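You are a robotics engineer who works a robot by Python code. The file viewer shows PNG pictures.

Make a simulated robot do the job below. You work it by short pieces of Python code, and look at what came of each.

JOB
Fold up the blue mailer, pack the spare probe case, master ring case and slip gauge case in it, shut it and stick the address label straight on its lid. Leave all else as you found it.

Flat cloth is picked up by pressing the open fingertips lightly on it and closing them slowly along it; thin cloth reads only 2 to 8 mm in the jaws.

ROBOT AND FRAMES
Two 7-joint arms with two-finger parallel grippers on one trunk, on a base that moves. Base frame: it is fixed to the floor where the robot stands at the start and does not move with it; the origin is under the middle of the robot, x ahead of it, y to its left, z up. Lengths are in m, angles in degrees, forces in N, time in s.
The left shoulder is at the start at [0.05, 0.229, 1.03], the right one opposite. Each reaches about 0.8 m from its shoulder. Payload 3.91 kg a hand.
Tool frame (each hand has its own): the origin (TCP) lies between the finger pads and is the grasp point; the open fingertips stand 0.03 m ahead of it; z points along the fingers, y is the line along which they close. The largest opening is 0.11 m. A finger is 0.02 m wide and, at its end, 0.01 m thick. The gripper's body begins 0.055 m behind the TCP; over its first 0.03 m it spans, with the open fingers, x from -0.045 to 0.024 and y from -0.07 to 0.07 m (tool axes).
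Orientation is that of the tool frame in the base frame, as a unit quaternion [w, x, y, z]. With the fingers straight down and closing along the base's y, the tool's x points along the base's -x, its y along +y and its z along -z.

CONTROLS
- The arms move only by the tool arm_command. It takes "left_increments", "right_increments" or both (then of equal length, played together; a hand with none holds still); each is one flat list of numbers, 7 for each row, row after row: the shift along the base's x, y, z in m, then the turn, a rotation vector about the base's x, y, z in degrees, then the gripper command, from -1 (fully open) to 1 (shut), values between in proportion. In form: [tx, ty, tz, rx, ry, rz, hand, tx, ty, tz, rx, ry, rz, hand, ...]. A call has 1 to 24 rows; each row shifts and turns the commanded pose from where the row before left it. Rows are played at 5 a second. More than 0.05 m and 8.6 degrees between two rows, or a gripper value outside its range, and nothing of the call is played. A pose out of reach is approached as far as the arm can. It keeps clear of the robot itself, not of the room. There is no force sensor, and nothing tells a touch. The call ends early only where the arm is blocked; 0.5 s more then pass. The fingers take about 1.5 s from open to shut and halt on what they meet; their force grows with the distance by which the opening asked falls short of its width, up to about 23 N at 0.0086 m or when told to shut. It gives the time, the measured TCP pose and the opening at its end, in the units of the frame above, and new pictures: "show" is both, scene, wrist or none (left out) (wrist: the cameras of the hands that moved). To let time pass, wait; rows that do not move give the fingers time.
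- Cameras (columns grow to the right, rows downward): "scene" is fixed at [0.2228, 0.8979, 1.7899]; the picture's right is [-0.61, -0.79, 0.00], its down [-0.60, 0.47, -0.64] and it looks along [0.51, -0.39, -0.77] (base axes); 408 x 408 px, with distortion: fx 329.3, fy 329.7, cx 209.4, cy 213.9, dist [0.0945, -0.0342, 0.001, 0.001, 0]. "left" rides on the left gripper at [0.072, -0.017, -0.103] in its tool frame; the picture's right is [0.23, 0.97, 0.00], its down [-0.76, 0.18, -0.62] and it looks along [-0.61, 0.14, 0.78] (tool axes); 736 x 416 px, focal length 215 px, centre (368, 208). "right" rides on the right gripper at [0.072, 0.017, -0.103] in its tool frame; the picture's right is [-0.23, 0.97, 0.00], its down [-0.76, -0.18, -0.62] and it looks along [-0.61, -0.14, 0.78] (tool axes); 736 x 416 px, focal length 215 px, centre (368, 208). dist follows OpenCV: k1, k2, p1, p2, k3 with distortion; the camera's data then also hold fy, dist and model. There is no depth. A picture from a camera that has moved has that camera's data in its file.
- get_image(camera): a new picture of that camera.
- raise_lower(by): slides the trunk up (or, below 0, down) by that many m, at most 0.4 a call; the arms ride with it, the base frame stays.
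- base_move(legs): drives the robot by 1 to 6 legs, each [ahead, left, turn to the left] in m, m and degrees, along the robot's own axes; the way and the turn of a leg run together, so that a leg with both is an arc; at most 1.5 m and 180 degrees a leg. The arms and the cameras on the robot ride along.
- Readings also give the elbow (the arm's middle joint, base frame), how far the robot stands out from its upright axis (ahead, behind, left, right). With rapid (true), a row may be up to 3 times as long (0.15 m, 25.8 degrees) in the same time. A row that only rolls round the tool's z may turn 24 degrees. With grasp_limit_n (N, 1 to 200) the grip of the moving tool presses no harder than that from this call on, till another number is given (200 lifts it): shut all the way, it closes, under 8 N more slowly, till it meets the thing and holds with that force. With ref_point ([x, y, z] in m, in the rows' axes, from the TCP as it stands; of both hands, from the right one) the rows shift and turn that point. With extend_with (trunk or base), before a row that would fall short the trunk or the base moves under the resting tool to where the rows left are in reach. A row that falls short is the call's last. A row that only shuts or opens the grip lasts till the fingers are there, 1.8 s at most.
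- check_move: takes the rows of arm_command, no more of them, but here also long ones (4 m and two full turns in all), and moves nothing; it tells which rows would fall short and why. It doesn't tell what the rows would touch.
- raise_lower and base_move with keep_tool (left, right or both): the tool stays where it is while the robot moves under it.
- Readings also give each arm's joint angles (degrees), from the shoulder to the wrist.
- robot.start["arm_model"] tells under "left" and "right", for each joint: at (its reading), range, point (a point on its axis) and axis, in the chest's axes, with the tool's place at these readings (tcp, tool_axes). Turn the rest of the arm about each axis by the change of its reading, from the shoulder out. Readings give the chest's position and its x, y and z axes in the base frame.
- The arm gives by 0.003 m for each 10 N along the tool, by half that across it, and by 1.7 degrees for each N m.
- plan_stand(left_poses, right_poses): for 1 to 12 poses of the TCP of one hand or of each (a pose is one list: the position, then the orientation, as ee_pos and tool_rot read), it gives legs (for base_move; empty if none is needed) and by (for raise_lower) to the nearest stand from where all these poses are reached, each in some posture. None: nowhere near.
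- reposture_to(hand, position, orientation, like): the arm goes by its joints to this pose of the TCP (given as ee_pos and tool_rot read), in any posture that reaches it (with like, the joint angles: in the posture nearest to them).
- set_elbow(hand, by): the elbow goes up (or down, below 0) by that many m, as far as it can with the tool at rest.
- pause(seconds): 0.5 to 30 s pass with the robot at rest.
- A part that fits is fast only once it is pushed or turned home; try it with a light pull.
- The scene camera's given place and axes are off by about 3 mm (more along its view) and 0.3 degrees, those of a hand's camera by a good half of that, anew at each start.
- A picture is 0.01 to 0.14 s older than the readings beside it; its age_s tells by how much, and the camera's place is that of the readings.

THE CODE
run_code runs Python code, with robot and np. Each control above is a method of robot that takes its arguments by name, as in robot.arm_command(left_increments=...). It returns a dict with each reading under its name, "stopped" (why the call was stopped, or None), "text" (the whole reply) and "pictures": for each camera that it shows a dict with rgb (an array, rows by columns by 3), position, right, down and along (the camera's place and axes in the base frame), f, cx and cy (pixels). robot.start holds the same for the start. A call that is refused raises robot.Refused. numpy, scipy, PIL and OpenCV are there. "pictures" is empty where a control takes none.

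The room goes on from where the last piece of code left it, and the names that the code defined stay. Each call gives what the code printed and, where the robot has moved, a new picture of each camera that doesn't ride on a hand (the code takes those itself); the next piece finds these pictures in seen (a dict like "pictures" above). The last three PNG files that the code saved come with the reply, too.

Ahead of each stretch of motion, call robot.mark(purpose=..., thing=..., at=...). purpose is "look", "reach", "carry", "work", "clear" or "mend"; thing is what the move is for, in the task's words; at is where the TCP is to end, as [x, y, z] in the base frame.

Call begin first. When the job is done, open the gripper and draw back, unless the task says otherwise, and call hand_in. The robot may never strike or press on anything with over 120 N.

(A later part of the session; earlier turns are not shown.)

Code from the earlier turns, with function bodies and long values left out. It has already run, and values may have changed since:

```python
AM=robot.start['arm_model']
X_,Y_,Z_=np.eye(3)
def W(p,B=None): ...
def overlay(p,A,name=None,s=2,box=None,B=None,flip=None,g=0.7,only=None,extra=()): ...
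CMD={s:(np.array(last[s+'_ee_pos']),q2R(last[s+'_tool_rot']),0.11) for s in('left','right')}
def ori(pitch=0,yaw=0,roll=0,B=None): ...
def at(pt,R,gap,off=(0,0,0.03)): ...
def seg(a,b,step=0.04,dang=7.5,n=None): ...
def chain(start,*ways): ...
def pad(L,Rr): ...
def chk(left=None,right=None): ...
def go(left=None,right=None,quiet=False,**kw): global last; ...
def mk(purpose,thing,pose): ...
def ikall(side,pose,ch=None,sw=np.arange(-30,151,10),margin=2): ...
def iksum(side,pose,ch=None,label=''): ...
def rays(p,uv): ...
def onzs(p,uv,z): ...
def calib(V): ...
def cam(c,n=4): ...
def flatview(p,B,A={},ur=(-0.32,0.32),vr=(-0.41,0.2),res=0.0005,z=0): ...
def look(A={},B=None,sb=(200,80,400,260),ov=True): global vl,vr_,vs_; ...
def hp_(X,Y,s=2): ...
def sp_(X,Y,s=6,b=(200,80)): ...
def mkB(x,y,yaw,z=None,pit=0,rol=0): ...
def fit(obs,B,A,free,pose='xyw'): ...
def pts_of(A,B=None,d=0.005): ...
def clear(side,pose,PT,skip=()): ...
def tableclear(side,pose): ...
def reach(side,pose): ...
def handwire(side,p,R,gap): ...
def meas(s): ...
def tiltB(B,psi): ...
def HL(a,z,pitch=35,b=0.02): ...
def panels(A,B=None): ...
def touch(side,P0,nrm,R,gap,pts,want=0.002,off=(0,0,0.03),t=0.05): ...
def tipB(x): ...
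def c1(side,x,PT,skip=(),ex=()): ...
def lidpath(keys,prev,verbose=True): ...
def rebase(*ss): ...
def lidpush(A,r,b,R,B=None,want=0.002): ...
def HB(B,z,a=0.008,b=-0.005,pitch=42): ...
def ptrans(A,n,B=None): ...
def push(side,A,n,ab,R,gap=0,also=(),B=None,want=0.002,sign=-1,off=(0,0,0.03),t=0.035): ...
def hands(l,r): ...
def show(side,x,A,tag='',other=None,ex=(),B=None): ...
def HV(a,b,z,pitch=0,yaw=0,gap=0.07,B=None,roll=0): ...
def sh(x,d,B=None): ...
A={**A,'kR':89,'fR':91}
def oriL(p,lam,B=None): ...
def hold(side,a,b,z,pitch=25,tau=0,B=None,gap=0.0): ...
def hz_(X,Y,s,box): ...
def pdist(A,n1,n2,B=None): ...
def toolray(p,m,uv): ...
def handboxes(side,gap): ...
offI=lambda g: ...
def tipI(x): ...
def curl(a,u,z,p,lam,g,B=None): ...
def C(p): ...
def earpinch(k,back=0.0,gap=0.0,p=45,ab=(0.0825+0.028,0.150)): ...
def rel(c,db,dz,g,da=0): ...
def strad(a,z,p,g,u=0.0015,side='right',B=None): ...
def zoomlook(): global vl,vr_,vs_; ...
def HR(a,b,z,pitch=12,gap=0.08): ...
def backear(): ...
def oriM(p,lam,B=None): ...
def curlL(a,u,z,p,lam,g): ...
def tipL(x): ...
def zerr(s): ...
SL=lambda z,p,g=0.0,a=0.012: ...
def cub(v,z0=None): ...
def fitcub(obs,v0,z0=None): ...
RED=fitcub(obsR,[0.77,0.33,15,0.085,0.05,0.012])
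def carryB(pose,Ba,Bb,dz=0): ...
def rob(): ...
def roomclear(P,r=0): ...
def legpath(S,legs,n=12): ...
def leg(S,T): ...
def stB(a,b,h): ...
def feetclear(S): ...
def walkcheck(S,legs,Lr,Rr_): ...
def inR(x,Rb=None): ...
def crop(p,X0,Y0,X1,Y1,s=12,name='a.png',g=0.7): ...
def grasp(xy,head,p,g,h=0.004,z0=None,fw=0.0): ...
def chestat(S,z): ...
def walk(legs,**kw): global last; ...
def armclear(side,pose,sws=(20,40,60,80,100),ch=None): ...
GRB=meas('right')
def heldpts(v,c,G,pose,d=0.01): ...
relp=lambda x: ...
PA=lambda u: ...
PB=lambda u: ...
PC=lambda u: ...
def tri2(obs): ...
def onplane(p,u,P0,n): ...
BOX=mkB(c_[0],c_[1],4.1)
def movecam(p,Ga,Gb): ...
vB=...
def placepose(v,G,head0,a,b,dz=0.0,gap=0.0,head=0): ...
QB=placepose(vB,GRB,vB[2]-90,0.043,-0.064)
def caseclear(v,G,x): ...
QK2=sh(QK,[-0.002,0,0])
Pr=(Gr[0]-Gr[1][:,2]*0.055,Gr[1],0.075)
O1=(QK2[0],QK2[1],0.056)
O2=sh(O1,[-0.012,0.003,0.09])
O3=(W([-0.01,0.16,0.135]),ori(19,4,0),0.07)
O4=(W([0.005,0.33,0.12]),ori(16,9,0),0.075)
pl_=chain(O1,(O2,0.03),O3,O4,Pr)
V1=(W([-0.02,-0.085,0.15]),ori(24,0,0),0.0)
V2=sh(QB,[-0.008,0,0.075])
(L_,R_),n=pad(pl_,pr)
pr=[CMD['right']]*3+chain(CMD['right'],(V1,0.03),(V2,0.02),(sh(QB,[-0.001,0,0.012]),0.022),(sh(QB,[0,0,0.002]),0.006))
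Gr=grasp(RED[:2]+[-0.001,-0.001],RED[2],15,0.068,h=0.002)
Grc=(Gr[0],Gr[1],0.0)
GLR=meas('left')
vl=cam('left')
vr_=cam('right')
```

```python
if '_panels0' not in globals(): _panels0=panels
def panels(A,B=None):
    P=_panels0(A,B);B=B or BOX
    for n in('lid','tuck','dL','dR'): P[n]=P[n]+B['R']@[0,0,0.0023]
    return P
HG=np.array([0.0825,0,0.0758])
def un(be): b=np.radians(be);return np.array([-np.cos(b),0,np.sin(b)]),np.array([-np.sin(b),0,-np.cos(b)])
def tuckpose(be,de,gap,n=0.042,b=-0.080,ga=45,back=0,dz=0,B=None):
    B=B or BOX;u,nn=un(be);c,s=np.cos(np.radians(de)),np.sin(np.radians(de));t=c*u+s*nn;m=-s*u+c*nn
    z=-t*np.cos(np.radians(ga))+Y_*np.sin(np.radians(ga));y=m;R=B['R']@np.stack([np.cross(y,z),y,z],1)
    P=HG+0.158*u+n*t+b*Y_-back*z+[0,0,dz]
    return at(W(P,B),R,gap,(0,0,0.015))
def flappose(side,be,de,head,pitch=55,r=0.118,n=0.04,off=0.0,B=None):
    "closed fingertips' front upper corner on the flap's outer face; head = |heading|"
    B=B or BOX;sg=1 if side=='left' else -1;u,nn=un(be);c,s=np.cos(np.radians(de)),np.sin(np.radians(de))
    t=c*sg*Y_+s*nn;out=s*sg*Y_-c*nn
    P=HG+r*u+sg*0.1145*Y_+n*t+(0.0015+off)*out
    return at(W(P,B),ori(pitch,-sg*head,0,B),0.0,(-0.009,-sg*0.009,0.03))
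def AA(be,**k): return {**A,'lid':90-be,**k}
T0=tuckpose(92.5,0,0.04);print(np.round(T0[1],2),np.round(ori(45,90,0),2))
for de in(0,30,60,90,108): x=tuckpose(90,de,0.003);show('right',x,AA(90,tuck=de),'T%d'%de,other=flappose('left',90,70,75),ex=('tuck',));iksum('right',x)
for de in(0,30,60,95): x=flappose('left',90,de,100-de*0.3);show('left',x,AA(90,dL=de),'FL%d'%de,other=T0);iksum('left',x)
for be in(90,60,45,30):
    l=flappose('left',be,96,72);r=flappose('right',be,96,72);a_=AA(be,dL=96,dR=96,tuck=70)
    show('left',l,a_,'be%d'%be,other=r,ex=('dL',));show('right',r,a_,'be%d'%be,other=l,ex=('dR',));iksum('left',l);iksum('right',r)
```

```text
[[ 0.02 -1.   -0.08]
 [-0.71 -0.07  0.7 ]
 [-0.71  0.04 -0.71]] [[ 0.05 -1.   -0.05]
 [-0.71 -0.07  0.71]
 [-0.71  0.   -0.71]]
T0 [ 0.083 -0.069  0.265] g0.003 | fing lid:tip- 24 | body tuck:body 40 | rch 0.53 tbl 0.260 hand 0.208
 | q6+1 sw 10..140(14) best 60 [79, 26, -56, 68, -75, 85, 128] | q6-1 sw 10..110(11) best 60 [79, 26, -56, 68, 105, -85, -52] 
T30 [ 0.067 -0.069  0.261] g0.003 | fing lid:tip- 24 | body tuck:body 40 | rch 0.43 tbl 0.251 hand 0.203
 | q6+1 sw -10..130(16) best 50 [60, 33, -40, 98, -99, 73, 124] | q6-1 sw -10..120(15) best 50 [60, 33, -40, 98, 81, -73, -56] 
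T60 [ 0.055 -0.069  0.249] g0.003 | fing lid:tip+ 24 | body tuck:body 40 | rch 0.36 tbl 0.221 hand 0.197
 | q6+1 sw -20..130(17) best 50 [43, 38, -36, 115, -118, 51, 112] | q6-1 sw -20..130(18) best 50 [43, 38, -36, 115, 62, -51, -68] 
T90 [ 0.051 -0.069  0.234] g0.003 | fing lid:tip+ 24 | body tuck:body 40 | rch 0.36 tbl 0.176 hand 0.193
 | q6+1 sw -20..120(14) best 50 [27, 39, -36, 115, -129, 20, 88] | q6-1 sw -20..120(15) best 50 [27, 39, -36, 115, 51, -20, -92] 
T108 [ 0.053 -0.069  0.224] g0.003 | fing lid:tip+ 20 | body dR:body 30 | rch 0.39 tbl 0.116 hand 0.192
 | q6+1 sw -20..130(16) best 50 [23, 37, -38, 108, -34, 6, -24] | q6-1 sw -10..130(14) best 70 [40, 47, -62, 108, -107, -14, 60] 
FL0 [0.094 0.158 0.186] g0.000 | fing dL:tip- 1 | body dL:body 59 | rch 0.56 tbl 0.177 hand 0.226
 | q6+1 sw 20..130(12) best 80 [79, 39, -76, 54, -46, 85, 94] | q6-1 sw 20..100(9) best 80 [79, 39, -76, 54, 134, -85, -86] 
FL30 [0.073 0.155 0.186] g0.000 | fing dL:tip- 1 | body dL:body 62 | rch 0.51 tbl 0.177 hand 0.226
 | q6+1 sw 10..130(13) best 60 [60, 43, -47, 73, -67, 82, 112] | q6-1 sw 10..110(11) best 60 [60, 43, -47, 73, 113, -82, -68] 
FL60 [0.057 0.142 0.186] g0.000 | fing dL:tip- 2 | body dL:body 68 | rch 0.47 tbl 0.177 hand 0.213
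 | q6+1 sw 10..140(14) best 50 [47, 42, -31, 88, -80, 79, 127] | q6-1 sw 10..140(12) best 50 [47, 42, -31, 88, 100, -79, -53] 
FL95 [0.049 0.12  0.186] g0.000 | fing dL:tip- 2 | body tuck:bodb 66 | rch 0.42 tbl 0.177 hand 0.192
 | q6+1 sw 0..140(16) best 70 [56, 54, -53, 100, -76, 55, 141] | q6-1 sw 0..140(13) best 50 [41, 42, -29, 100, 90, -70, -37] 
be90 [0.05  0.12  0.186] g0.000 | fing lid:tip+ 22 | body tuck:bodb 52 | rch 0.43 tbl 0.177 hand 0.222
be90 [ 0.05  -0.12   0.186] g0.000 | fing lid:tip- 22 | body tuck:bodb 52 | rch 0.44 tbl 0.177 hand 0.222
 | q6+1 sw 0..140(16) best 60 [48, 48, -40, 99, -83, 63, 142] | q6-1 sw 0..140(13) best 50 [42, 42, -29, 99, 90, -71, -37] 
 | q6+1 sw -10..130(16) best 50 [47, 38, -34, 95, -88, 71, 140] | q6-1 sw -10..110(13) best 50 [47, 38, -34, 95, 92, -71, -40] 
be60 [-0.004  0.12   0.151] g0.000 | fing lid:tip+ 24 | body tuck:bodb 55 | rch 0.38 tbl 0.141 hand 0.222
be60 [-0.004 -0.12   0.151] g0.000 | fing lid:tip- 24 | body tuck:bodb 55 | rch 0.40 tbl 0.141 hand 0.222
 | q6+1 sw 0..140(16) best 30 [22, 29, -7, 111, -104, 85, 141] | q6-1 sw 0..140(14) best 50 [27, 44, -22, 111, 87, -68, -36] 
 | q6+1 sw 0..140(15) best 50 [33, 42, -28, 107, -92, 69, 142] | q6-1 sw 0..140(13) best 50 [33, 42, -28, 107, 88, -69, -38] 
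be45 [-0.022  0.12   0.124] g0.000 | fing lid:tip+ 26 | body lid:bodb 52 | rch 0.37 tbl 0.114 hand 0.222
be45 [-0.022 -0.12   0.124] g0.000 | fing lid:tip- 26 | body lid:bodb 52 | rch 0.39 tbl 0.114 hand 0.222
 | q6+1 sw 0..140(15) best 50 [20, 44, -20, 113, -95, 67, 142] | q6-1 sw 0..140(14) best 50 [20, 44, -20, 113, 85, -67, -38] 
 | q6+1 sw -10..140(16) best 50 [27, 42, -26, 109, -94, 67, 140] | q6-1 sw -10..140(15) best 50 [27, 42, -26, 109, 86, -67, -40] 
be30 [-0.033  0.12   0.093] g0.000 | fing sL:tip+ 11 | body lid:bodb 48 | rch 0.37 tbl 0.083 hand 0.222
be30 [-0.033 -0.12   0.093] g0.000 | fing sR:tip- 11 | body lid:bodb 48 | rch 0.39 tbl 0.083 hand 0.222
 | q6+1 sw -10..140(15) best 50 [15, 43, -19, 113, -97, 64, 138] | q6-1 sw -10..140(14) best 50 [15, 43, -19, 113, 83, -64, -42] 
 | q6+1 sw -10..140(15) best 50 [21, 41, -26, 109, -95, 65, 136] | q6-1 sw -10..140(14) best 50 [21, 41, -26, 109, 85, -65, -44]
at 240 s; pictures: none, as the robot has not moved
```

```python
for ga in(60,70):
    for de in(0,30,60,85,108):
        x=tuckpose(90,de,0.003,ga=ga,b=-0.082,n=0.04);show('right',x,AA(90,tuck=de),'ga%d T%d'%(ga,de),other=flappose('left',90,70,75),ex=('tuck',))
        print('     ',[(s,q.round().astype(int).tolist()) for s,q,m,E in ikall('right',x,sw=(40,70)) if q[5]<0])
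```

```text
ga60 T0 [ 0.083 -0.069  0.266] g0.003 | fing lid:tip- 24 | body tuck:body 40 | rch 0.53 tbl 0.244 hand 0.211
      [(40, [64, 22, -34, 69, 101, -88, -56]), (70, [79, 33, -66, 69, 127, -72, -63])]
ga60 T30 [ 0.066 -0.069  0.262] g0.003 | fing lid:tip- 24 | body tuck:body 40 | rch 0.45 tbl 0.223 hand 0.205
      [(40, [52, 29, -29, 92, 92, -73, -71]), (70, [70, 44, -62, 92, 115, -51, -77])]
ga60 T60 [ 0.054 -0.069  0.25 ] g0.003 | fing lid:tip+ 24 | body dR:cam 37 | rch 0.41 tbl 0.206 hand 0.199
      [(40, [38, 32, -25, 104, 86, -55, -96]), (70, [58, 49, -58, 104, 107, -31, -99])]
ga60 T85 [ 0.05  -0.069  0.237] g0.003 | fing lid:tip+ 24 | body dR:cam 29 | rch 0.40 tbl 0.181 hand 0.195
      [(40, [28, 32, -24, 106, 94, -40, -130]), (70, [48, 50, -57, 106, 127, -17, -147])]
ga60 T108 [ 0.052 -0.069  0.224] g0.003 | fing lid:tip+ 19 | body dR:body 9 | rch 0.43 tbl 0.130 hand 0.193
      []
ga70 T0 [ 0.082 -0.068  0.269] g0.003 | fing lid:tip- 26 | body dR:cam 40 | rch 0.53 tbl 0.221 hand 0.212
      [(40, [61, 24, -33, 69, 109, -83, -61]), (70, [75, 35, -65, 69, 136, -68, -70])]
ga70 T30 [ 0.065 -0.068  0.264] g0.003 | fing lid:tip- 26 | body dR:cam 34 | rch 0.47 tbl 0.203 hand 0.206
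      [(40, [50, 29, -29, 86, 103, -70, -81]), (70, [68, 43, -62, 86, 130, -52, -92])]
ga70 T60 [ 0.052 -0.068  0.251] g0.003 | fing lid:tip+ 26 | body dR:cam 26 | rch 0.44 tbl 0.194 hand 0.200
      [(40, [39, 31, -26, 96, 102, -58, -110]), (70, [58, 47, -59, 96, 131, -38, -123])]
ga70 T85 [ 0.048 -0.068  0.237] g0.003 | fing lid:tip+ 26 | body dR:body 17 | rch 0.43 tbl 0.180 hand 0.196
      [(40, [32, 31, -25, 97, 109, -50, -143]), (70, [51, 48, -58, 97, 145, -31, -164])]
ga70 T108 [ 0.049 -0.068  0.223] g0.003 | fing lid:tip+ 21 | body dR:body -4 | rch 0.45 tbl 0.141 hand 0.194
      []
at 240 s; pictures: none, as the robot has not moved
```

```python
print(AM['right']['range'])
for ga in(15,28,38):
    for de in(0,30,60,80,95,108):
        x=tuckpose(90,de,0.003,ga=ga,b=-0.07,n=0.04);show('right',x,AA(90,tuck=de),'ga%d T%d'%(ga,de),other=flappose('left',90,70,75),ex=('tuck',))
        print('     ',[(s,q.round().astype(int).tolist()) for s,q,m,E in ikall('right',x,sw=(50,70)) if q[5]<0 or de>=80])
```

```text
[[-66.0, 170.0], [-23.0, 147.0], [-147.0, 147.0], [2.0, 144.0], [-164.0, 164.0], [-115.0, 115.0], [-172.0, 172.0]]
ga15 T0 [ 0.083 -0.066  0.259] g0.003 | fing lid:tip- 23 | body tuck:body 36 | rch 0.55 tbl 0.259 hand 0.199
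      [(50, [82, 9, -48, 61, 73, -110, -46]), (70, [91, 15, -67, 61, 90, -100, -45])]
ga15 T30 [ 0.07  -0.066  0.256] g0.003 | fing lid:tip+ 23 | body tuck:body 36 | rch 0.43 tbl 0.250 hand 0.195
      [(50, [68, 20, -46, 99, 53, -99, -39]), (70, [82, 29, -64, 99, 66, -85, -31])]
ga15 T60 [ 0.06  -0.066  0.247] g0.003 | fing lid:tip+ 23 | body tuck:body 36 | rch 0.33 tbl 0.235 hand 0.190
      [(50, [51, 26, -48, 121, 21, -82, -38]), (70, [68, 36, -67, 121, 27, -75, -21])]
ga15 T80 [ 0.057 -0.066  0.238] g0.003 | fing lid:tip+ 23 | body tuck:body 36 | rch 0.32 tbl 0.194 hand 0.188
      [(50, [39, 30, -53, 125, -8, -64, -33]), (70, [58, 38, -73, 125, -7, -66, -13])]
ga15 T95 [ 0.057 -0.066  0.232] g0.003 | fing lid:tip+ 22 | body tuck:body 36 | rch 0.34 tbl 0.162 hand 0.187
      [(50, [32, 31, -56, 120, -35, -50, -20]), (50, [32, 31, -56, 120, 145, 50, 160]), (70, [52, 38, -78, 120, -35, -60, -3])]
ga15 T108 [ 0.058 -0.066  0.226] g0.003 | fing lid:tip+ 18 | body tuck:body 36 | rch 0.37 tbl 0.102 hand 0.187
      [(50, [29, 31, -58, 112, -64, -44, -1]), (70, [47, 37, -80, 112, -60, -58, 9])]
ga28 T0 [ 0.082 -0.063  0.261] g0.003 | fing lid:tip- 22 | body tuck:body 34 | rch 0.54 tbl 0.258 hand 0.198
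      [(50, [79, 15, -47, 65, 83, -102, -46]), (70, [88, 21, -67, 65, 100, -91, -47])]
ga28 T30 [ 0.069 -0.063  0.257] g0.003 | fing lid:tip+ 22 | body tuck:body 34 | rch 0.42 tbl 0.249 hand 0.193
      [(50, [65, 26, -43, 100, 64, -86, -44]), (70, [79, 35, -64, 100, 76, -72, -38])]
ga28 T60 [ 0.059 -0.063  0.247] g0.003 | fing lid:tip+ 22 | body tuck:body 34 | rch 0.34 tbl 0.229 hand 0.188
      [(50, [47, 32, -43, 120, 34, -67, -46]), (70, [65, 43, -64, 120, 36, -56, -29])]
ga28 T80 [ 0.056 -0.063  0.238] g0.003 | fing lid:tip+ 22 | body tuck:body 34 | rch 0.32 tbl 0.192 hand 0.186
      [(50, [35, 35, -45, 123, 9, -46, -44]), (70, [54, 45, -67, 123, 0, -45, -19])]
ga28 T95 [ 0.056 -0.063  0.231] g0.003 | fing lid:tip+ 21 | body tuck:body 34 | rch 0.34 tbl 0.162 hand 0.185
      [(50, [28, 35, -47, 119, -20, -30, -31]), (50, [28, 35, -47, 119, 160, 30, 149]), (70, [47, 44, -70, 119, -34, -39, -3])]
ga28 T108 [ 0.057 -0.063  0.226] g0.003 | fing lid:tip+ 18 | body tuck:body 34 | rch 0.37 tbl 0.106 hand 0.184
      [(50, [25, 34, -49, 112, -64, -23, 2]), (70, [43, 42, -72, 112, -66, -38, 16]), (70, [43, 42, -72, 112, 114, 38, -164])]
ga38 T0 [ 0.082 -0.061  0.262] g0.003 | fing lid:tip- 22 | body tuck:body 32 | rch 0.53 tbl 0.258 hand 0.198
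      [(50, [76, 19, -46, 67, 91, -95, -48]), (70, [86, 25, -67, 67, 108, -84, -50])]
ga38 T30 [ 0.068 -0.061  0.258] g0.003 | fing lid:tip+ 22 | body tuck:body 32 | rch 0.43 tbl 0.249 hand 0.193
      [(50, [62, 30, -42, 99, 73, -78, -50]), (70, [77, 39, -63, 99, 85, -63, -46])]
ga38 T60 [ 0.058 -0.061  0.248] g0.003 | fing lid:tip+ 22 | body tuck:body 32 | rch 0.35 tbl 0.224 hand 0.188
      [(50, [45, 35, -39, 117, 48, -56, -56]), (70, [62, 46, -61, 117, 48, -43, -41])]
ga38 T80 [ 0.055 -0.061  0.239] g0.003 | fing lid:tip+ 22 | body tuck:body 32 | rch 0.34 tbl 0.191 hand 0.185
      [(50, [33, 37, -40, 120, 29, -35, -61]), (50, [33, 37, -40, 120, -151, 35, 119]), (70, [51, 48, -63, 120, 12, -29, -29])]
ga38 T95 [ 0.054 -0.061  0.231] g0.003 | fing lid:tip+ 21 | body tuck:body 32 | rch 0.35 tbl 0.163 hand 0.183
      [(50, [27, 37, -42, 117, 8, -17, -56]), (70, [45, 47, -65, 117, -32, -21, -3])]
ga38 T108 [ 0.056 -0.061  0.225] g0.003 | fing lid:tip+ 18 | body dR:cam 32 | rch 0.38 tbl 0.111 hand 0.183
      [(50, [24, 35, -44, 110, -75, -7, 15]), (50, [24, 35, -44, 110, 105, 7, -165]), (70, [42, 45, -67, 110, -78, -23, 30]), (70, [42, 45, -67, 110, 102, 23, -150])]
at 240 s; pictures: none, as the robot has not moved
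```

```python
vR=RED.copy();vR[:2]=[0.7617,0.3325]
QR=placepose(vR,GLR,vR[2],-0.025,-0.009)
TP=lambda be,de,gap,**k:tuckpose(be,de,gap,**{'ga':28,'b':-0.07,'n':0.04,**k})
Tpre=sh(TP(92.5,0,0.04),[0,-0.078,0.022])
r0_=CMD['right'];r1=sh(r0_,[-0.014,0,0.09]);r2=(W([-0.015,-0.125,0.235]),ori(22,45,0),0.05);r3=(sh(Tpre,[-0.04,-0.008,-0.005])[0],ori(26,76,0),0.04)
pr=chain(r0_,(r1,0.03),r2,r3,(Tpre,0.025))
l1=(Grc[0]+[-0.003,-0.003,0.035],Grc[1],0.0);l2=(W([-0.015,0.29,0.13]),ori(15,7,0),0.0);l3=(W([-0.025,0.06,0.135]),ori(15,0,0),0.0);l4=sh(QR,[0,0,0.075])
pl_=chain(Grc,(l1,0.02),l2,l3,(l4,0.03),(sh(QR,[0,0,0.014]),0.022),(sh(QR,[0,0,0.002]),0.006))
(L_,R_),n=pad(pl_,pr)
for l,r in zip(L_,R_): show('left',(l[0],l[1],0.05),A,'L',other=r);show('right',r,A,'   R',other=l);print('        ',caseclear(vR,GLR,l))
chk(pl_,pr)
```

```text
L [0.029 0.409 0.02 ] g0.050 | fing dL:fin- 202 | body dL:body 178 | rch 0.45 tbl 0.020 hand 0.343
   R [ 0.044 -0.064  0.032] g0.066 | fing iR:fin- 6 | body iR:body 28 | rch 0.45 tbl 0.030 hand 0.343
         ([(242, 'dL'), (250, 'oL'), (251, 'base')], np.float64(0.06))
L [0.027 0.408 0.038] g0.050 | fing dL:fin- 199 | body dL:body 176 | rch 0.44 tbl 0.037 hand 0.342
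   R [ 0.04  -0.064  0.054] g0.066 | fing iR:fin- 8 | body lid:bodb 34 | rch 0.44 tbl 0.053 hand 0.342
         ([(233, 'dL'), (249, 'oL'), (251, 'base')], np.float64(0.07))
L [0.019 0.378 0.053] g0.050 | fing dL:fin- 174 | body dL:body 151 | rch 0.42 tbl 0.053 hand 0.314
   R [ 0.037 -0.064  0.077] g0.066 | fing iR:tip- 11 | body lid:bodb 39 | rch 0.43 tbl 0.075 hand 0.314
         ([(201, 'dL'), (221, 'oL'), (221, 'sL')], np.float64(0.08))
L [0.01  0.349 0.069] g0.050 | fing dL:fin- 151 | body dL:body 129 | rch 0.40 tbl 0.069 hand 0.285
   R [ 0.033 -0.064  0.099] g0.066 | fing sR:tip- 24 | body lid:bodb 43 | rch 0.43 tbl 0.098 hand 0.285
         ([(170, 'dL'), (192, 'oL'), (192, 'sL')], np.float64(0.1))
L [0.001 0.32  0.085] g0.050 | fing dL:fin- 130 | body dL:body 112 | rch 0.38 tbl 0.085 hand 0.273
   R [ 0.027 -0.073  0.117] g0.063 | fing dR:tip- 38 | body dR:body 45 | rch 0.41 tbl 0.116 hand 0.273
         ([(139, 'dL'), (164, 'oL'), (164, 'sL')], np.float64(0.12))
L [-0.007  0.291  0.101] g0.050 | fing dL:fin- 114 | body dL:body 101 | rch 0.37 tbl 0.100 hand 0.255
   R [ 0.021 -0.082  0.135] g0.061 | fing dR:tip- 38 | body dR:body 42 | rch 0.40 tbl 0.133 hand 0.255
         ([(111, 'dL'), (138, 'oL'), (138, 'sL')], np.float64(0.14))
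L [-0.009  0.252  0.102] g0.050 | fing oL:tip- 94 | body dL:bodb 85 | rch 0.36 tbl 0.101 hand 0.229
   R [ 0.014 -0.09   0.153] g0.058 | fing dR:tip- 38 | body dR:body 48 | rch 0.39 tbl 0.151 hand 0.229
         ([(82, 'dL'), (101, 'oL'), (101, 'sL')], np.float64(0.15))
L [-0.011  0.214  0.103] g0.050 | fing sL:tip- 58 | body dL:bodb 74 | rch 0.36 tbl 0.102 hand 0.205
   R [ 0.007 -0.099  0.171] g0.055 | fing dR:tip- 40 | body dR:body 60 | rch 0.39 tbl 0.169 hand 0.205
         ([(61, 'dL'), (65, 'oL'), (65, 'sL')], np.float64(0.17))
L [-0.012  0.175  0.104] g0.050 | fing oL:tip- 30 | body dL:bodb 76 | rch 0.36 tbl 0.103 hand 0.184
   R [ 0.    -0.108  0.189] g0.053 | fing dR:tip- 42 | body tuck:bodb 67 | rch 0.38 tbl 0.187 hand 0.184
         ([(35, 'oL'), (35, 'sL'), (40, 'iL')], np.float64(0.2))
L [-0.014  0.137  0.104] g0.050 | fing iL:tip- 29 | body lid:bodb 78 | rch 0.37 tbl 0.104 hand 0.162
   R [-0.007 -0.117  0.207] g0.050 | fing dR:tip- 46 | body tuck:bodb 75 | rch 0.38 tbl 0.205 hand 0.162
         ([(27, 'oL'), (27, 'sL'), (28, 'iL')], np.float64(0.23))
L [-0.016  0.098  0.105] g0.050 | fing oL:tip+ 29 | body lid:bodb 80 | rch 0.38 tbl 0.105 hand 0.134
   R [ 0.006 -0.123  0.221] g0.048 | fing dR:tip- 35 | body tuck:bodb 69 | rch 0.40 tbl 0.219 hand 0.134
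         ([(28, 'iL'), (28, 'oL'), (28, 'sL')], np.float64(0.26))
L [-0.017  0.06   0.106] g0.050 | fing iL:tip+ 38 | body lid:bodb 83 | rch 0.39 tbl 0.105 hand 0.107
   R [ 0.018 -0.13   0.235] g0.046 | fing dR:tip- 31 | body tuck:bodb 68 | rch 0.42 tbl 0.233 hand 0.107
         ([(36, 'f'), (45, 'iL'), (45, 'sL')], np.float64(0.3))
L [-0.019  0.037  0.097] g0.050 | fing iL:tip+ 51 | body lid:bodb 84 | rch 0.40 tbl 0.097 hand 0.100
   R [ 0.03  -0.137  0.249] g0.044 | fing dR:tip- 35 | body tuck:bodb 73 | rch 0.44 tbl 0.247 hand 0.100
         ([(28, 'f'), (61, 'iL'), (61, 'sL')], np.float64(0.32))
L [-0.02   0.014  0.088] g0.050 | fing f:tip- 54 | body lid:bodb 85 | rch 0.41 tbl 0.088 hand 0.101
   R [ 0.043 -0.143  0.263] g0.042 | fing tuck:tip- 41 | body tuck:bodb 81 | rch 0.46 tbl 0.261 hand 0.101
         ([(21, 'f'), (65, 'k'), (65, 'lid')], np.float64(0.34))
L [-0.022 -0.009  0.079] g0.050 | fing f:tip- 50 | body f:body 83 | rch 0.43 tbl 0.079 hand 0.098
   R [ 0.055 -0.15   0.277] g0.040 | fing tuck:tip- 42 | body tuck:bodb 93 | rch 0.49 tbl 0.274 hand 0.098
         ([(16, 'f'), (66, 'k'), (66, 'lid')], np.float64(0.36))
L [-0.022 -0.009  0.059] g0.050 | fing f:fin- 45 | body f:body 63 | rch 0.43 tbl 0.058 hand 0.111
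   R [ 0.073 -0.145  0.28 ] g0.040 | fing tuck:tip- 32 | body tuck:bodb 90 | rch 0.52 tbl 0.276 hand 0.111
         ([(16, 'f'), (56, 'base'), (66, 'k')], np.float64(0.35))
L [-0.022 -0.009  0.039] g0.050 | fing base:tip- 36 | body f:body 44 | rch 0.44 tbl 0.038 hand 0.127
   R [ 0.091 -0.141  0.282] g0.040 | fing tuck:tip- 32 | body tuck:bodb 90 | rch 0.55 tbl 0.278 hand 0.127
         ([(16, 'f'), (36, 'base'), (66, 'k')], np.float64(0.35))
L [-0.022 -0.009  0.018] g0.050 | fing base:tip- 16 | body f:body 26 | rch 0.44 tbl 0.018 hand 0.131
   R [ 0.091 -0.141  0.282] g0.040 | fing tuck:tip- 32 | body tuck:bodb 90 | rch 0.55 tbl 0.278 hand 0.131
         ([(16, 'base'), (16, 'f'), (66, 'k')], np.float64(0.35))
L [-0.022 -0.009  0.014] g0.050 | fing base:tip- 12 | body f:body 22 | rch 0.44 tbl 0.014 hand 0.132
   R [ 0.091 -0.141  0.282] g0.040 | fing tuck:tip- 32 | body tuck:bodb 90 | rch 0.55 tbl 0.278 hand 0.132
         ([(12, 'base'), (16, 'f'), (66, 'k')], np.float64(0.35))
L [-0.022 -0.009  0.01 ] g0.050 | fing base:tip- 8 | body f:body 20 | rch 0.44 tbl 0.010 hand 0.133
   R [ 0.091 -0.141  0.282] g0.040 | fing tuck:tip- 32 | body tuck:bodb 90 | rch 0.55 tbl 0.278 hand 0.133
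         ([(8, 'base'), (16, 'f'), (66, 'k')], np.float64(0.35))
L [-0.022 -0.009  0.006] g0.050 | fing base:tip- 4 | body f:body 17 | rch 0.44 tbl 0.006 hand 0.133
   R [ 0.091 -0.141  0.282] g0.040 | fing tuck:tip- 32 | body tuck:bodb 90 | rch 0.55 tbl 0.278 hand 0.133
         ([(4, 'base'), (16, 'f'), (66, 'k')], np.float64(0.35))
every row is in reach
at 240 s; pictures: scene
```

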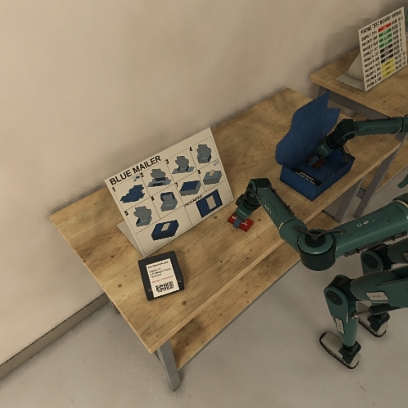

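```python
mk('carry','slip gauge case',QR)
go(pl_,pr)
print(((meas('left')[0]-QR[0])*1000).round(1))
look(A,BOX)
```

```text
left [ 0.735  -0.0916  0.8585] err mm [ 1.9 -0.2 -0.1] deg [-0.1 -0.1 -0.1] gap 0.0496 q [59.0, 14.3, -78.7, 94.1, 45.3, -91.0, 76.7] elb [0.5817, 0.1896, 1.0316]
right [ 0.8656 -0.2264  1.1317] err mm [ 0.9  1.9 -0.4] deg [ 0.  -0.1 -0.1] gap 0.0401 q [84.8, 22.3, -50.8, 57.3, 90.8, -105.3, -54.5] elb [0.6351, -0.4291, 1.1709]
t 244.3 chest [0.2799, -0.1111, 1.1818] stopped None
[ 1.9 -0.2  1.9]
at 244 s; pictures: scene, a.png, b.png, c.png
```

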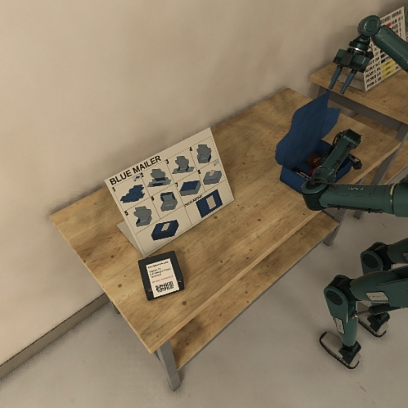

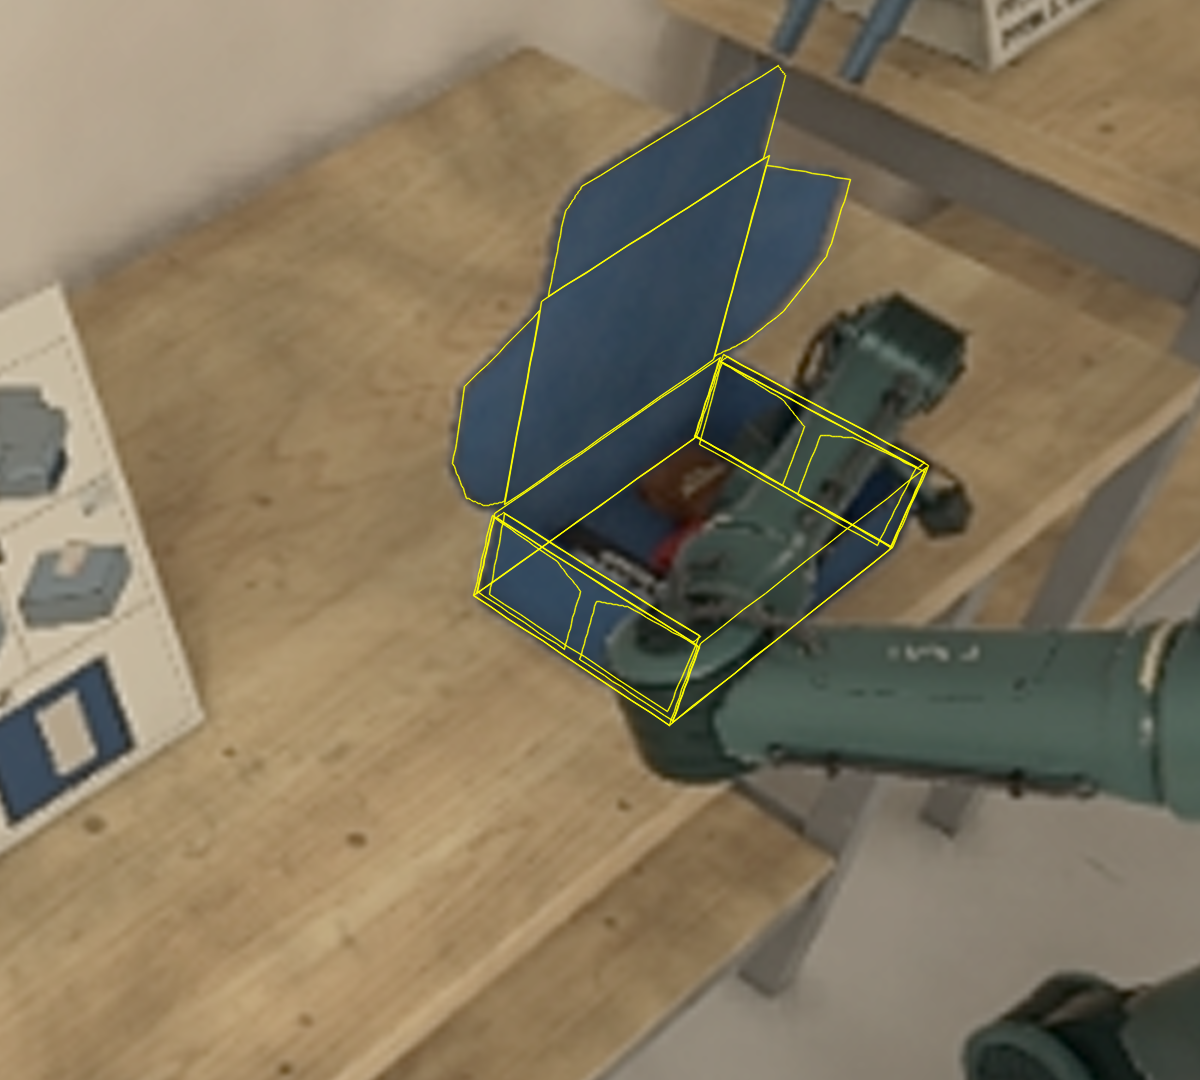

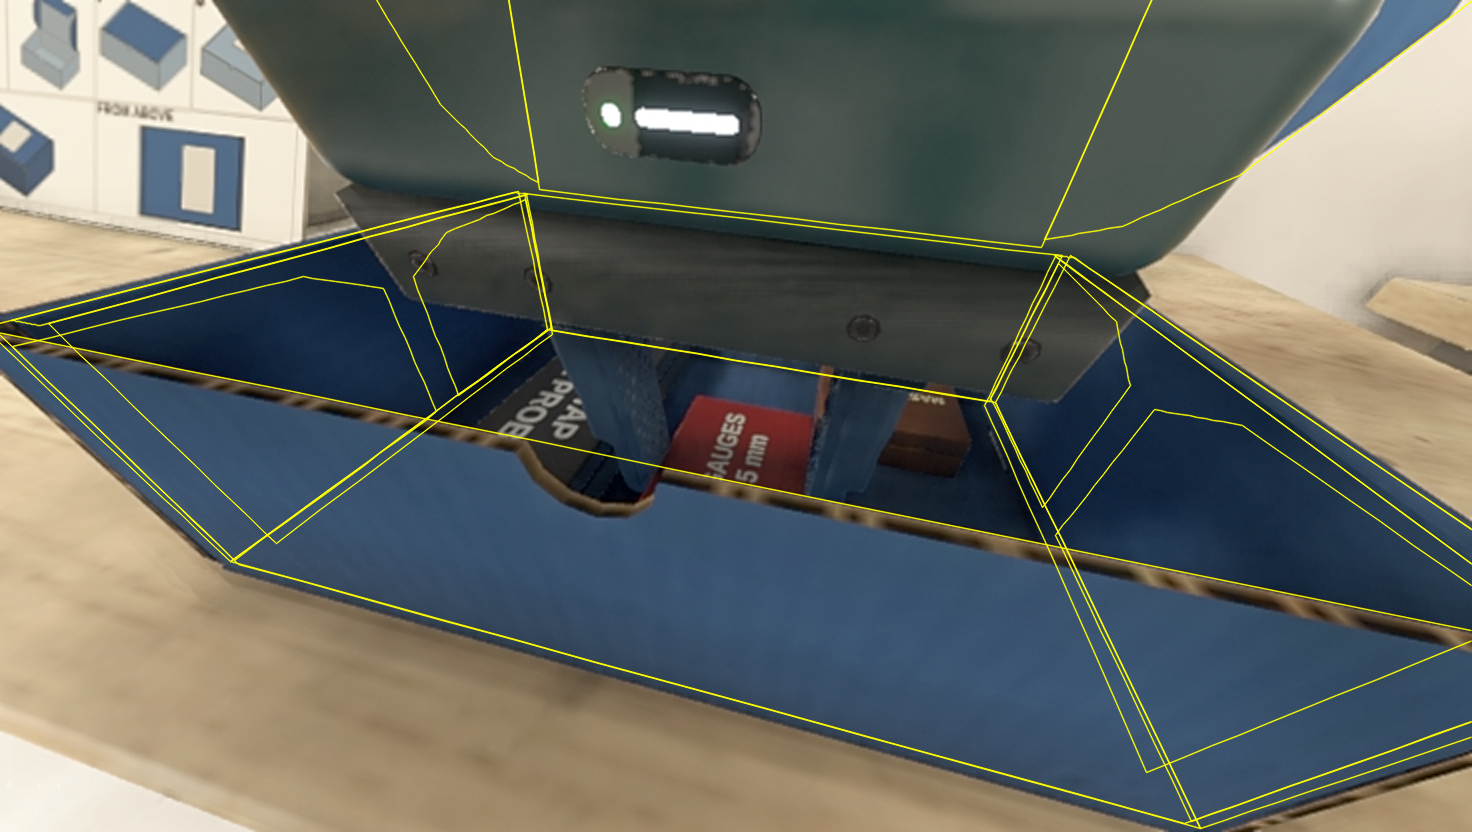

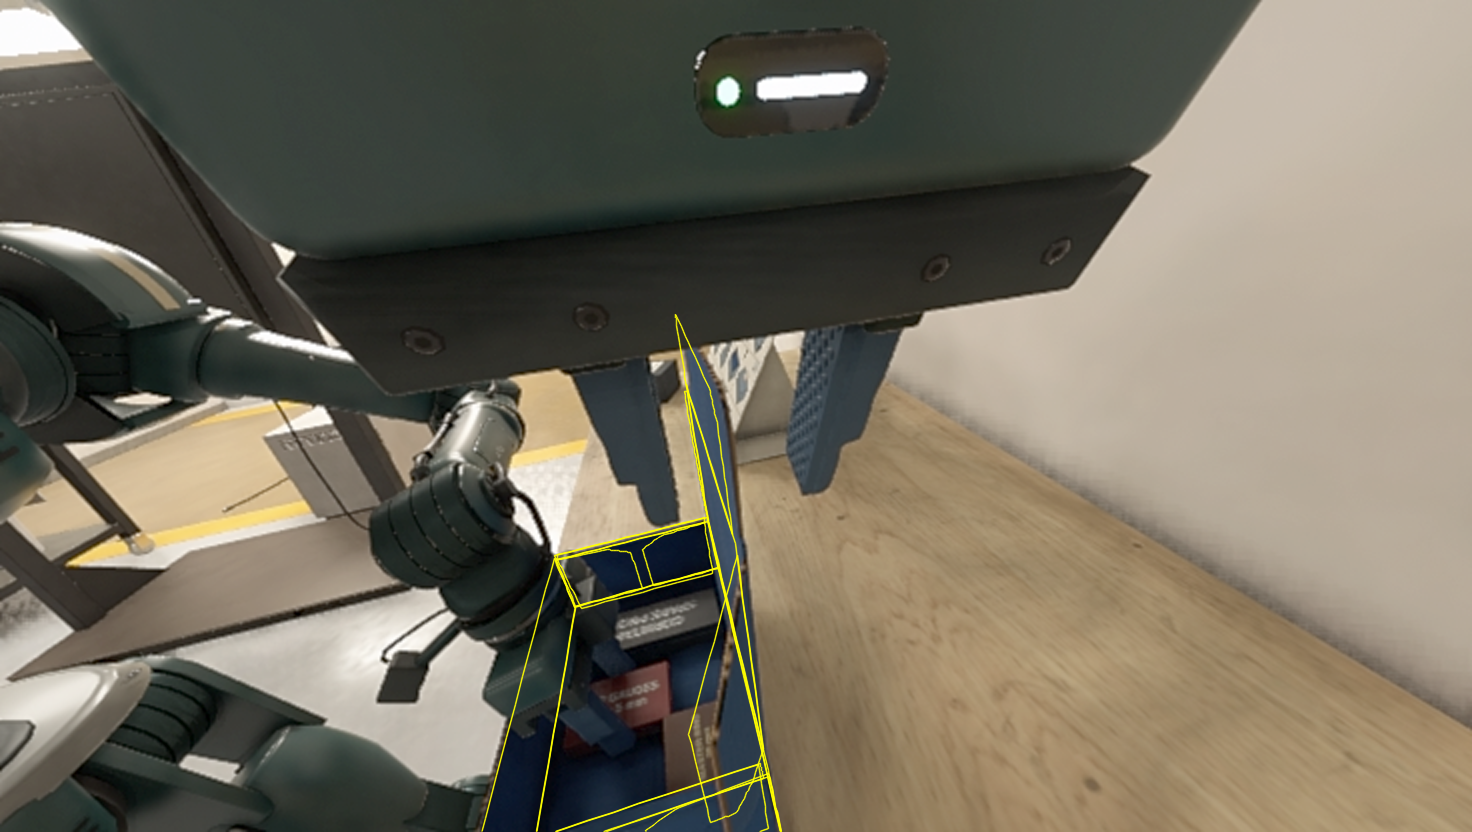

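```python
keepR7=vr_
cD=crop(vr_,620,320,860,832,5,'a.png',0.55)
overlay(vr_,{**A,'dR':21},'b.png',s=5,box=cD,flip=2,g=0.55,only=('lid','tuck','dR','dL','k','oR','iR'))
```

```text
a.png (306, 0, 426, 256)
at 244 s; pictures: a.png, b.png
```

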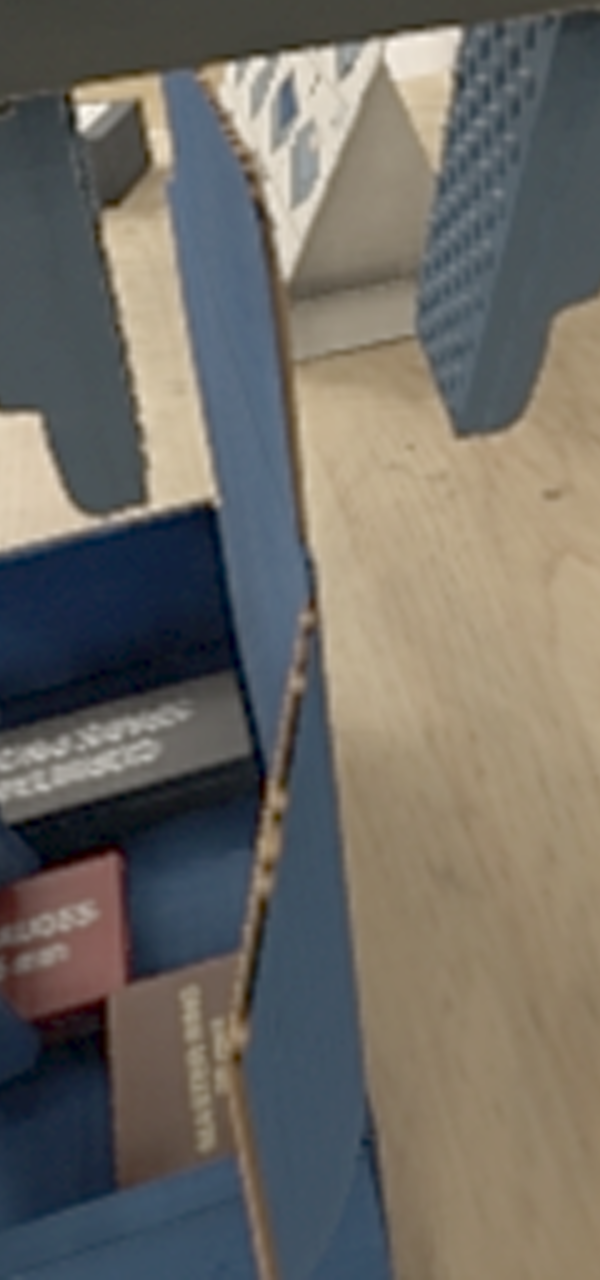

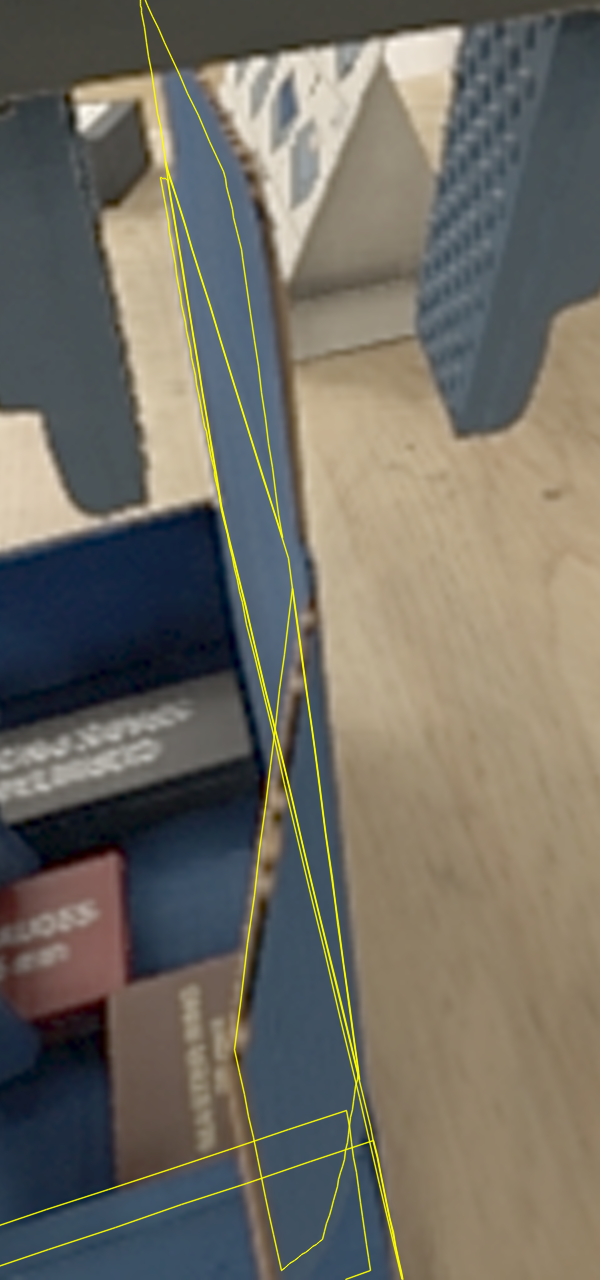

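```python
_,A=fit([(vr_,'lid',1+1-1,(0,0))][:0]+[(vr_,'dR',4,hz_(236,1052,5,cD)),(vr_,'dR',5,hz_(312,603,5,cD)),(vr_,'tuck',(0,1),hz_(292,420,5,cD)),(vr_,'tuck',(0,1),hz_(275,260,5,cD)),(vr_,'lid',2,hz_(170,178,5,cD))],BOX,A,['lid','dR'],pose='')
be0=90-A['lid']
Tin=TP(be0,0,0.03)
pr=[CMD['right']]*2+chain(CMD['right'],(sh(Tin,[0,-0.03,0.004]),0.02),(Tin,0.012))
q0=sh(QR,[-0.0015,0,0]);q1=(q0[0],q0[1],0.058);q2=sh(q1,[-0.003,0,0.095])
q3=at(W([-0.005,0.13,0.135]),ori(28,-45,0),0.03);q4=at(W([0.045,0.22,0.18]),ori(47,-82,0),0.0);q5=at(W([0.112,0.205,0.188]),ori(55,-100,0),0.0)
FL=lambda de,be=91,**k:flappose('left',be,de,100-max(de,0)*0.3,**{'n':0.042,**k})
q6=FL(0,be0,off=0.006)
pl_=[q0,q1]+chain(q1,(q2,0.03),q3,q4,(q5,0.025),(q6,0.02))
(L_,R_),n=pad(pl_,pr);print(n)
for l,r in zip(L_,R_): show('left',l,A,'L',other=r);
for r in pr: show('right',r,A,'R',other=q2)
armclear('left',q5,(50,80));armclear('left',q6,(50,80))
chk(pl_,pr)
```

```text
{'lid': -3.8449, 'dR': 23.3153} res [2.9, 3.8, 0.5, 0.3, 3.7]
26
L [-0.023 -0.009  0.004] g0.000 | fing base:tip- 2 | body f:body 15 | rch 0.44 tbl 0.004 hand 0.135
L [-0.023 -0.009  0.004] g0.058 | fing base:tip- 2 | body f:body 15 | rch 0.44 tbl 0.004 hand 0.135
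L [-0.024 -0.009  0.028] g0.058 | fing base:tip- 25 | body f:body 33 | rch 0.44 tbl 0.027 hand 0.123
L [-0.025 -0.009  0.052] g0.058 | fing f:fin- 40 | body f:body 55 | rch 0.43 tbl 0.051 hand 0.112
L [-0.026 -0.009  0.076] g0.058 | fing f:tip- 45 | body f:body 79 | rch 0.42 tbl 0.075 hand 0.104
L [-0.026 -0.009  0.099] g0.058 | fing f:tip- 52 | body lid:bodb 94 | rch 0.42 tbl 0.099 hand 0.098
L [-0.023  0.011  0.104] g0.054 | fing f:tip- 54 | body lid:bodb 91 | rch 0.40 tbl 0.103 hand 0.104
L [-0.02   0.031  0.109] g0.050 | fing f:tip- 57 | body lid:bodb 88 | rch 0.38 tbl 0.108 hand 0.111
L [-0.016  0.051  0.114] g0.046 | fing iL:tip+ 49 | body lid:bodb 85 | rch 0.37 tbl 0.112 hand 0.124
L [-0.013  0.071  0.12 ] g0.042 | fing iL:tip+ 44 | body lid:bodb 82 | rch 0.36 tbl 0.117 hand 0.138
L [-0.01   0.09   0.125] g0.038 | fing sL:tip+ 46 | body dL:bodb 80 | rch 0.35 tbl 0.122 hand 0.154
L [-0.008  0.11   0.13 ] g0.034 | fing sL:tip+ 51 | body dL:body 74 | rch 0.35 tbl 0.127 hand 0.172
L [-0.005  0.13   0.135] g0.030 | fing iL:tip- 56 | body dL:body 69 | rch 0.35 tbl 0.132 hand 0.192
L [0.004 0.145 0.142] g0.025 | fing dL:tip+ 60 | body dL:body 63 | rch 0.36 tbl 0.139 hand 0.208
L [0.013 0.159 0.15 ] g0.020 | fing dL:tip+ 54 | body dL:body 62 | rch 0.38 tbl 0.146 hand 0.225
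L [0.021 0.174 0.157] g0.015 | fing dL:tip+ 48 | body dL:body 68 | rch 0.40 tbl 0.153 hand 0.244
L [0.029 0.189 0.165] g0.010 | fing dL:tip+ 44 | body dL:bodb 78 | rch 0.42 tbl 0.160 hand 0.255
L [0.037 0.205 0.172] g0.005 | fing dL:tip+ 44 | body dL:bodb 89 | rch 0.45 tbl 0.167 hand 0.267
L [0.045 0.22  0.18 ] g0.000 | fing dL:tip+ 49 | body dL:bodb 103 | rch 0.47 tbl 0.175 hand 0.280
L [0.062 0.216 0.182] g0.000 | fing dL:tip+ 36 | body dL:bodb 99 | rch 0.50 tbl 0.176 hand 0.275
L [0.079 0.212 0.184] g0.000 | fing dL:tip+ 27 | body dL:bodb 98 | rch 0.53 tbl 0.178 hand 0.270
L [0.095 0.208 0.186] g0.000 | fing dL:tip- 24 | body dL:bodb 98 | rch 0.56 tbl 0.180 hand 0.265
L [0.112 0.205 0.188] g0.000 | fing dL:tip- 24 | body dL:bodb 100 | rch 0.59 tbl 0.178 hand 0.260
L [0.111 0.19  0.187] g0.000 | fing dL:tip- 12 | body dL:body 87 | rch 0.58 tbl 0.177 hand 0.246
L [0.109 0.175 0.186] g0.000 | fing dL:tip- 8 | body dL:body 74 | rch 0.58 tbl 0.177 hand 0.232
L [0.108 0.16  0.186] g0.000 | fing dL:tip- 7 | body dL:body 61 | rch 0.58 tbl 0.176 hand 0.218
R [ 0.091 -0.141  0.282] g0.040 | fing tuck:tip- 29 | body tuck:bodb 90 | rch 0.55 tbl 0.278 hand 0.120
R [ 0.091 -0.141  0.282] g0.040 | fing tuck:tip- 29 | body tuck:bodb 90 | rch 0.55 tbl 0.278 hand 0.120
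R [ 0.092 -0.125  0.276] g0.037 | fing tuck:tip- 17 | body tuck:bodb 77 | rch 0.55 tbl 0.272 hand 0.112
R [ 0.093 -0.109  0.27 ] g0.033 | fing tuck:tip- 14 | body tuck:bodb 64 | rch 0.56 tbl 0.266 hand 0.108
R [ 0.095 -0.093  0.264] g0.030 | fing tuck:tip- 15 | body tuck:body 51 | rch 0.56 tbl 0.260 hand 0.103
R [ 0.095 -0.083  0.263] g0.030 | fing tuck:fin- 15 | body tuck:body 45 | rch 0.56 tbl 0.258 hand 0.098
R [ 0.095 -0.073  0.261] g0.030 | fing tuck:fin- 15 | body tuck:body 39 | rch 0.56 tbl 0.257 hand 0.094
R [ 0.095 -0.063  0.26 ] g0.030 | fing tuck:tip- 15 | body tuck:body 34 | rch 0.56 tbl 0.256 hand 0.090
[0.198 0.231 0.205] rch 0.590 hand brd 0.073 wall 0.346  | sw50 m12 brd 0.09 wall 0.35 z 1.11 | sw80 m20 brd 0.09 wall 0.35 z 1.15
[0.194 0.186 0.203] rch 0.576 hand brd 0.084 wall 0.350  | sw50 m16 brd 0.09 wall 0.35 z 1.09 | sw80 m27 brd 0.09 wall 0.35 z 1.14
every row is in reach
at 244 s; pictures: scene
```

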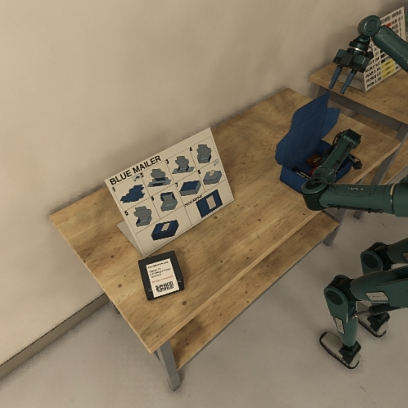

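```python
pl_=[q0,q1]+chain(q1,(q2,0.03),q3)
mk('clear','slip gauge case',q3)
go(pl_,pr)
look(A,BOX)
```

```text
left [0.7368 0.0563 0.9862] err mm [-0.4 -2.   1.4] deg [-0.3 -0.3 -0.2] gap 0.0305 q [62.7, 51.5, -63.3, 118.1, 68.4, -74.8, 18.5] elb [0.5008, 0.3612, 1.0934]
right [ 0.8636 -0.1497  1.1119] err mm [-0.5  0.4  2. ] deg [ 0.2 -0.1 -0.1] gap 0.0298 q [83.6, 13.5, -52.2, 54.9, 88.4, -101.0, -49.8] elb [0.6431, -0.3828, 1.1625]
t 247.6 chest [0.2795, -0.1096, 1.1815] stopped None
at 248 s; pictures: scene, a.png, b.png, c.png
```

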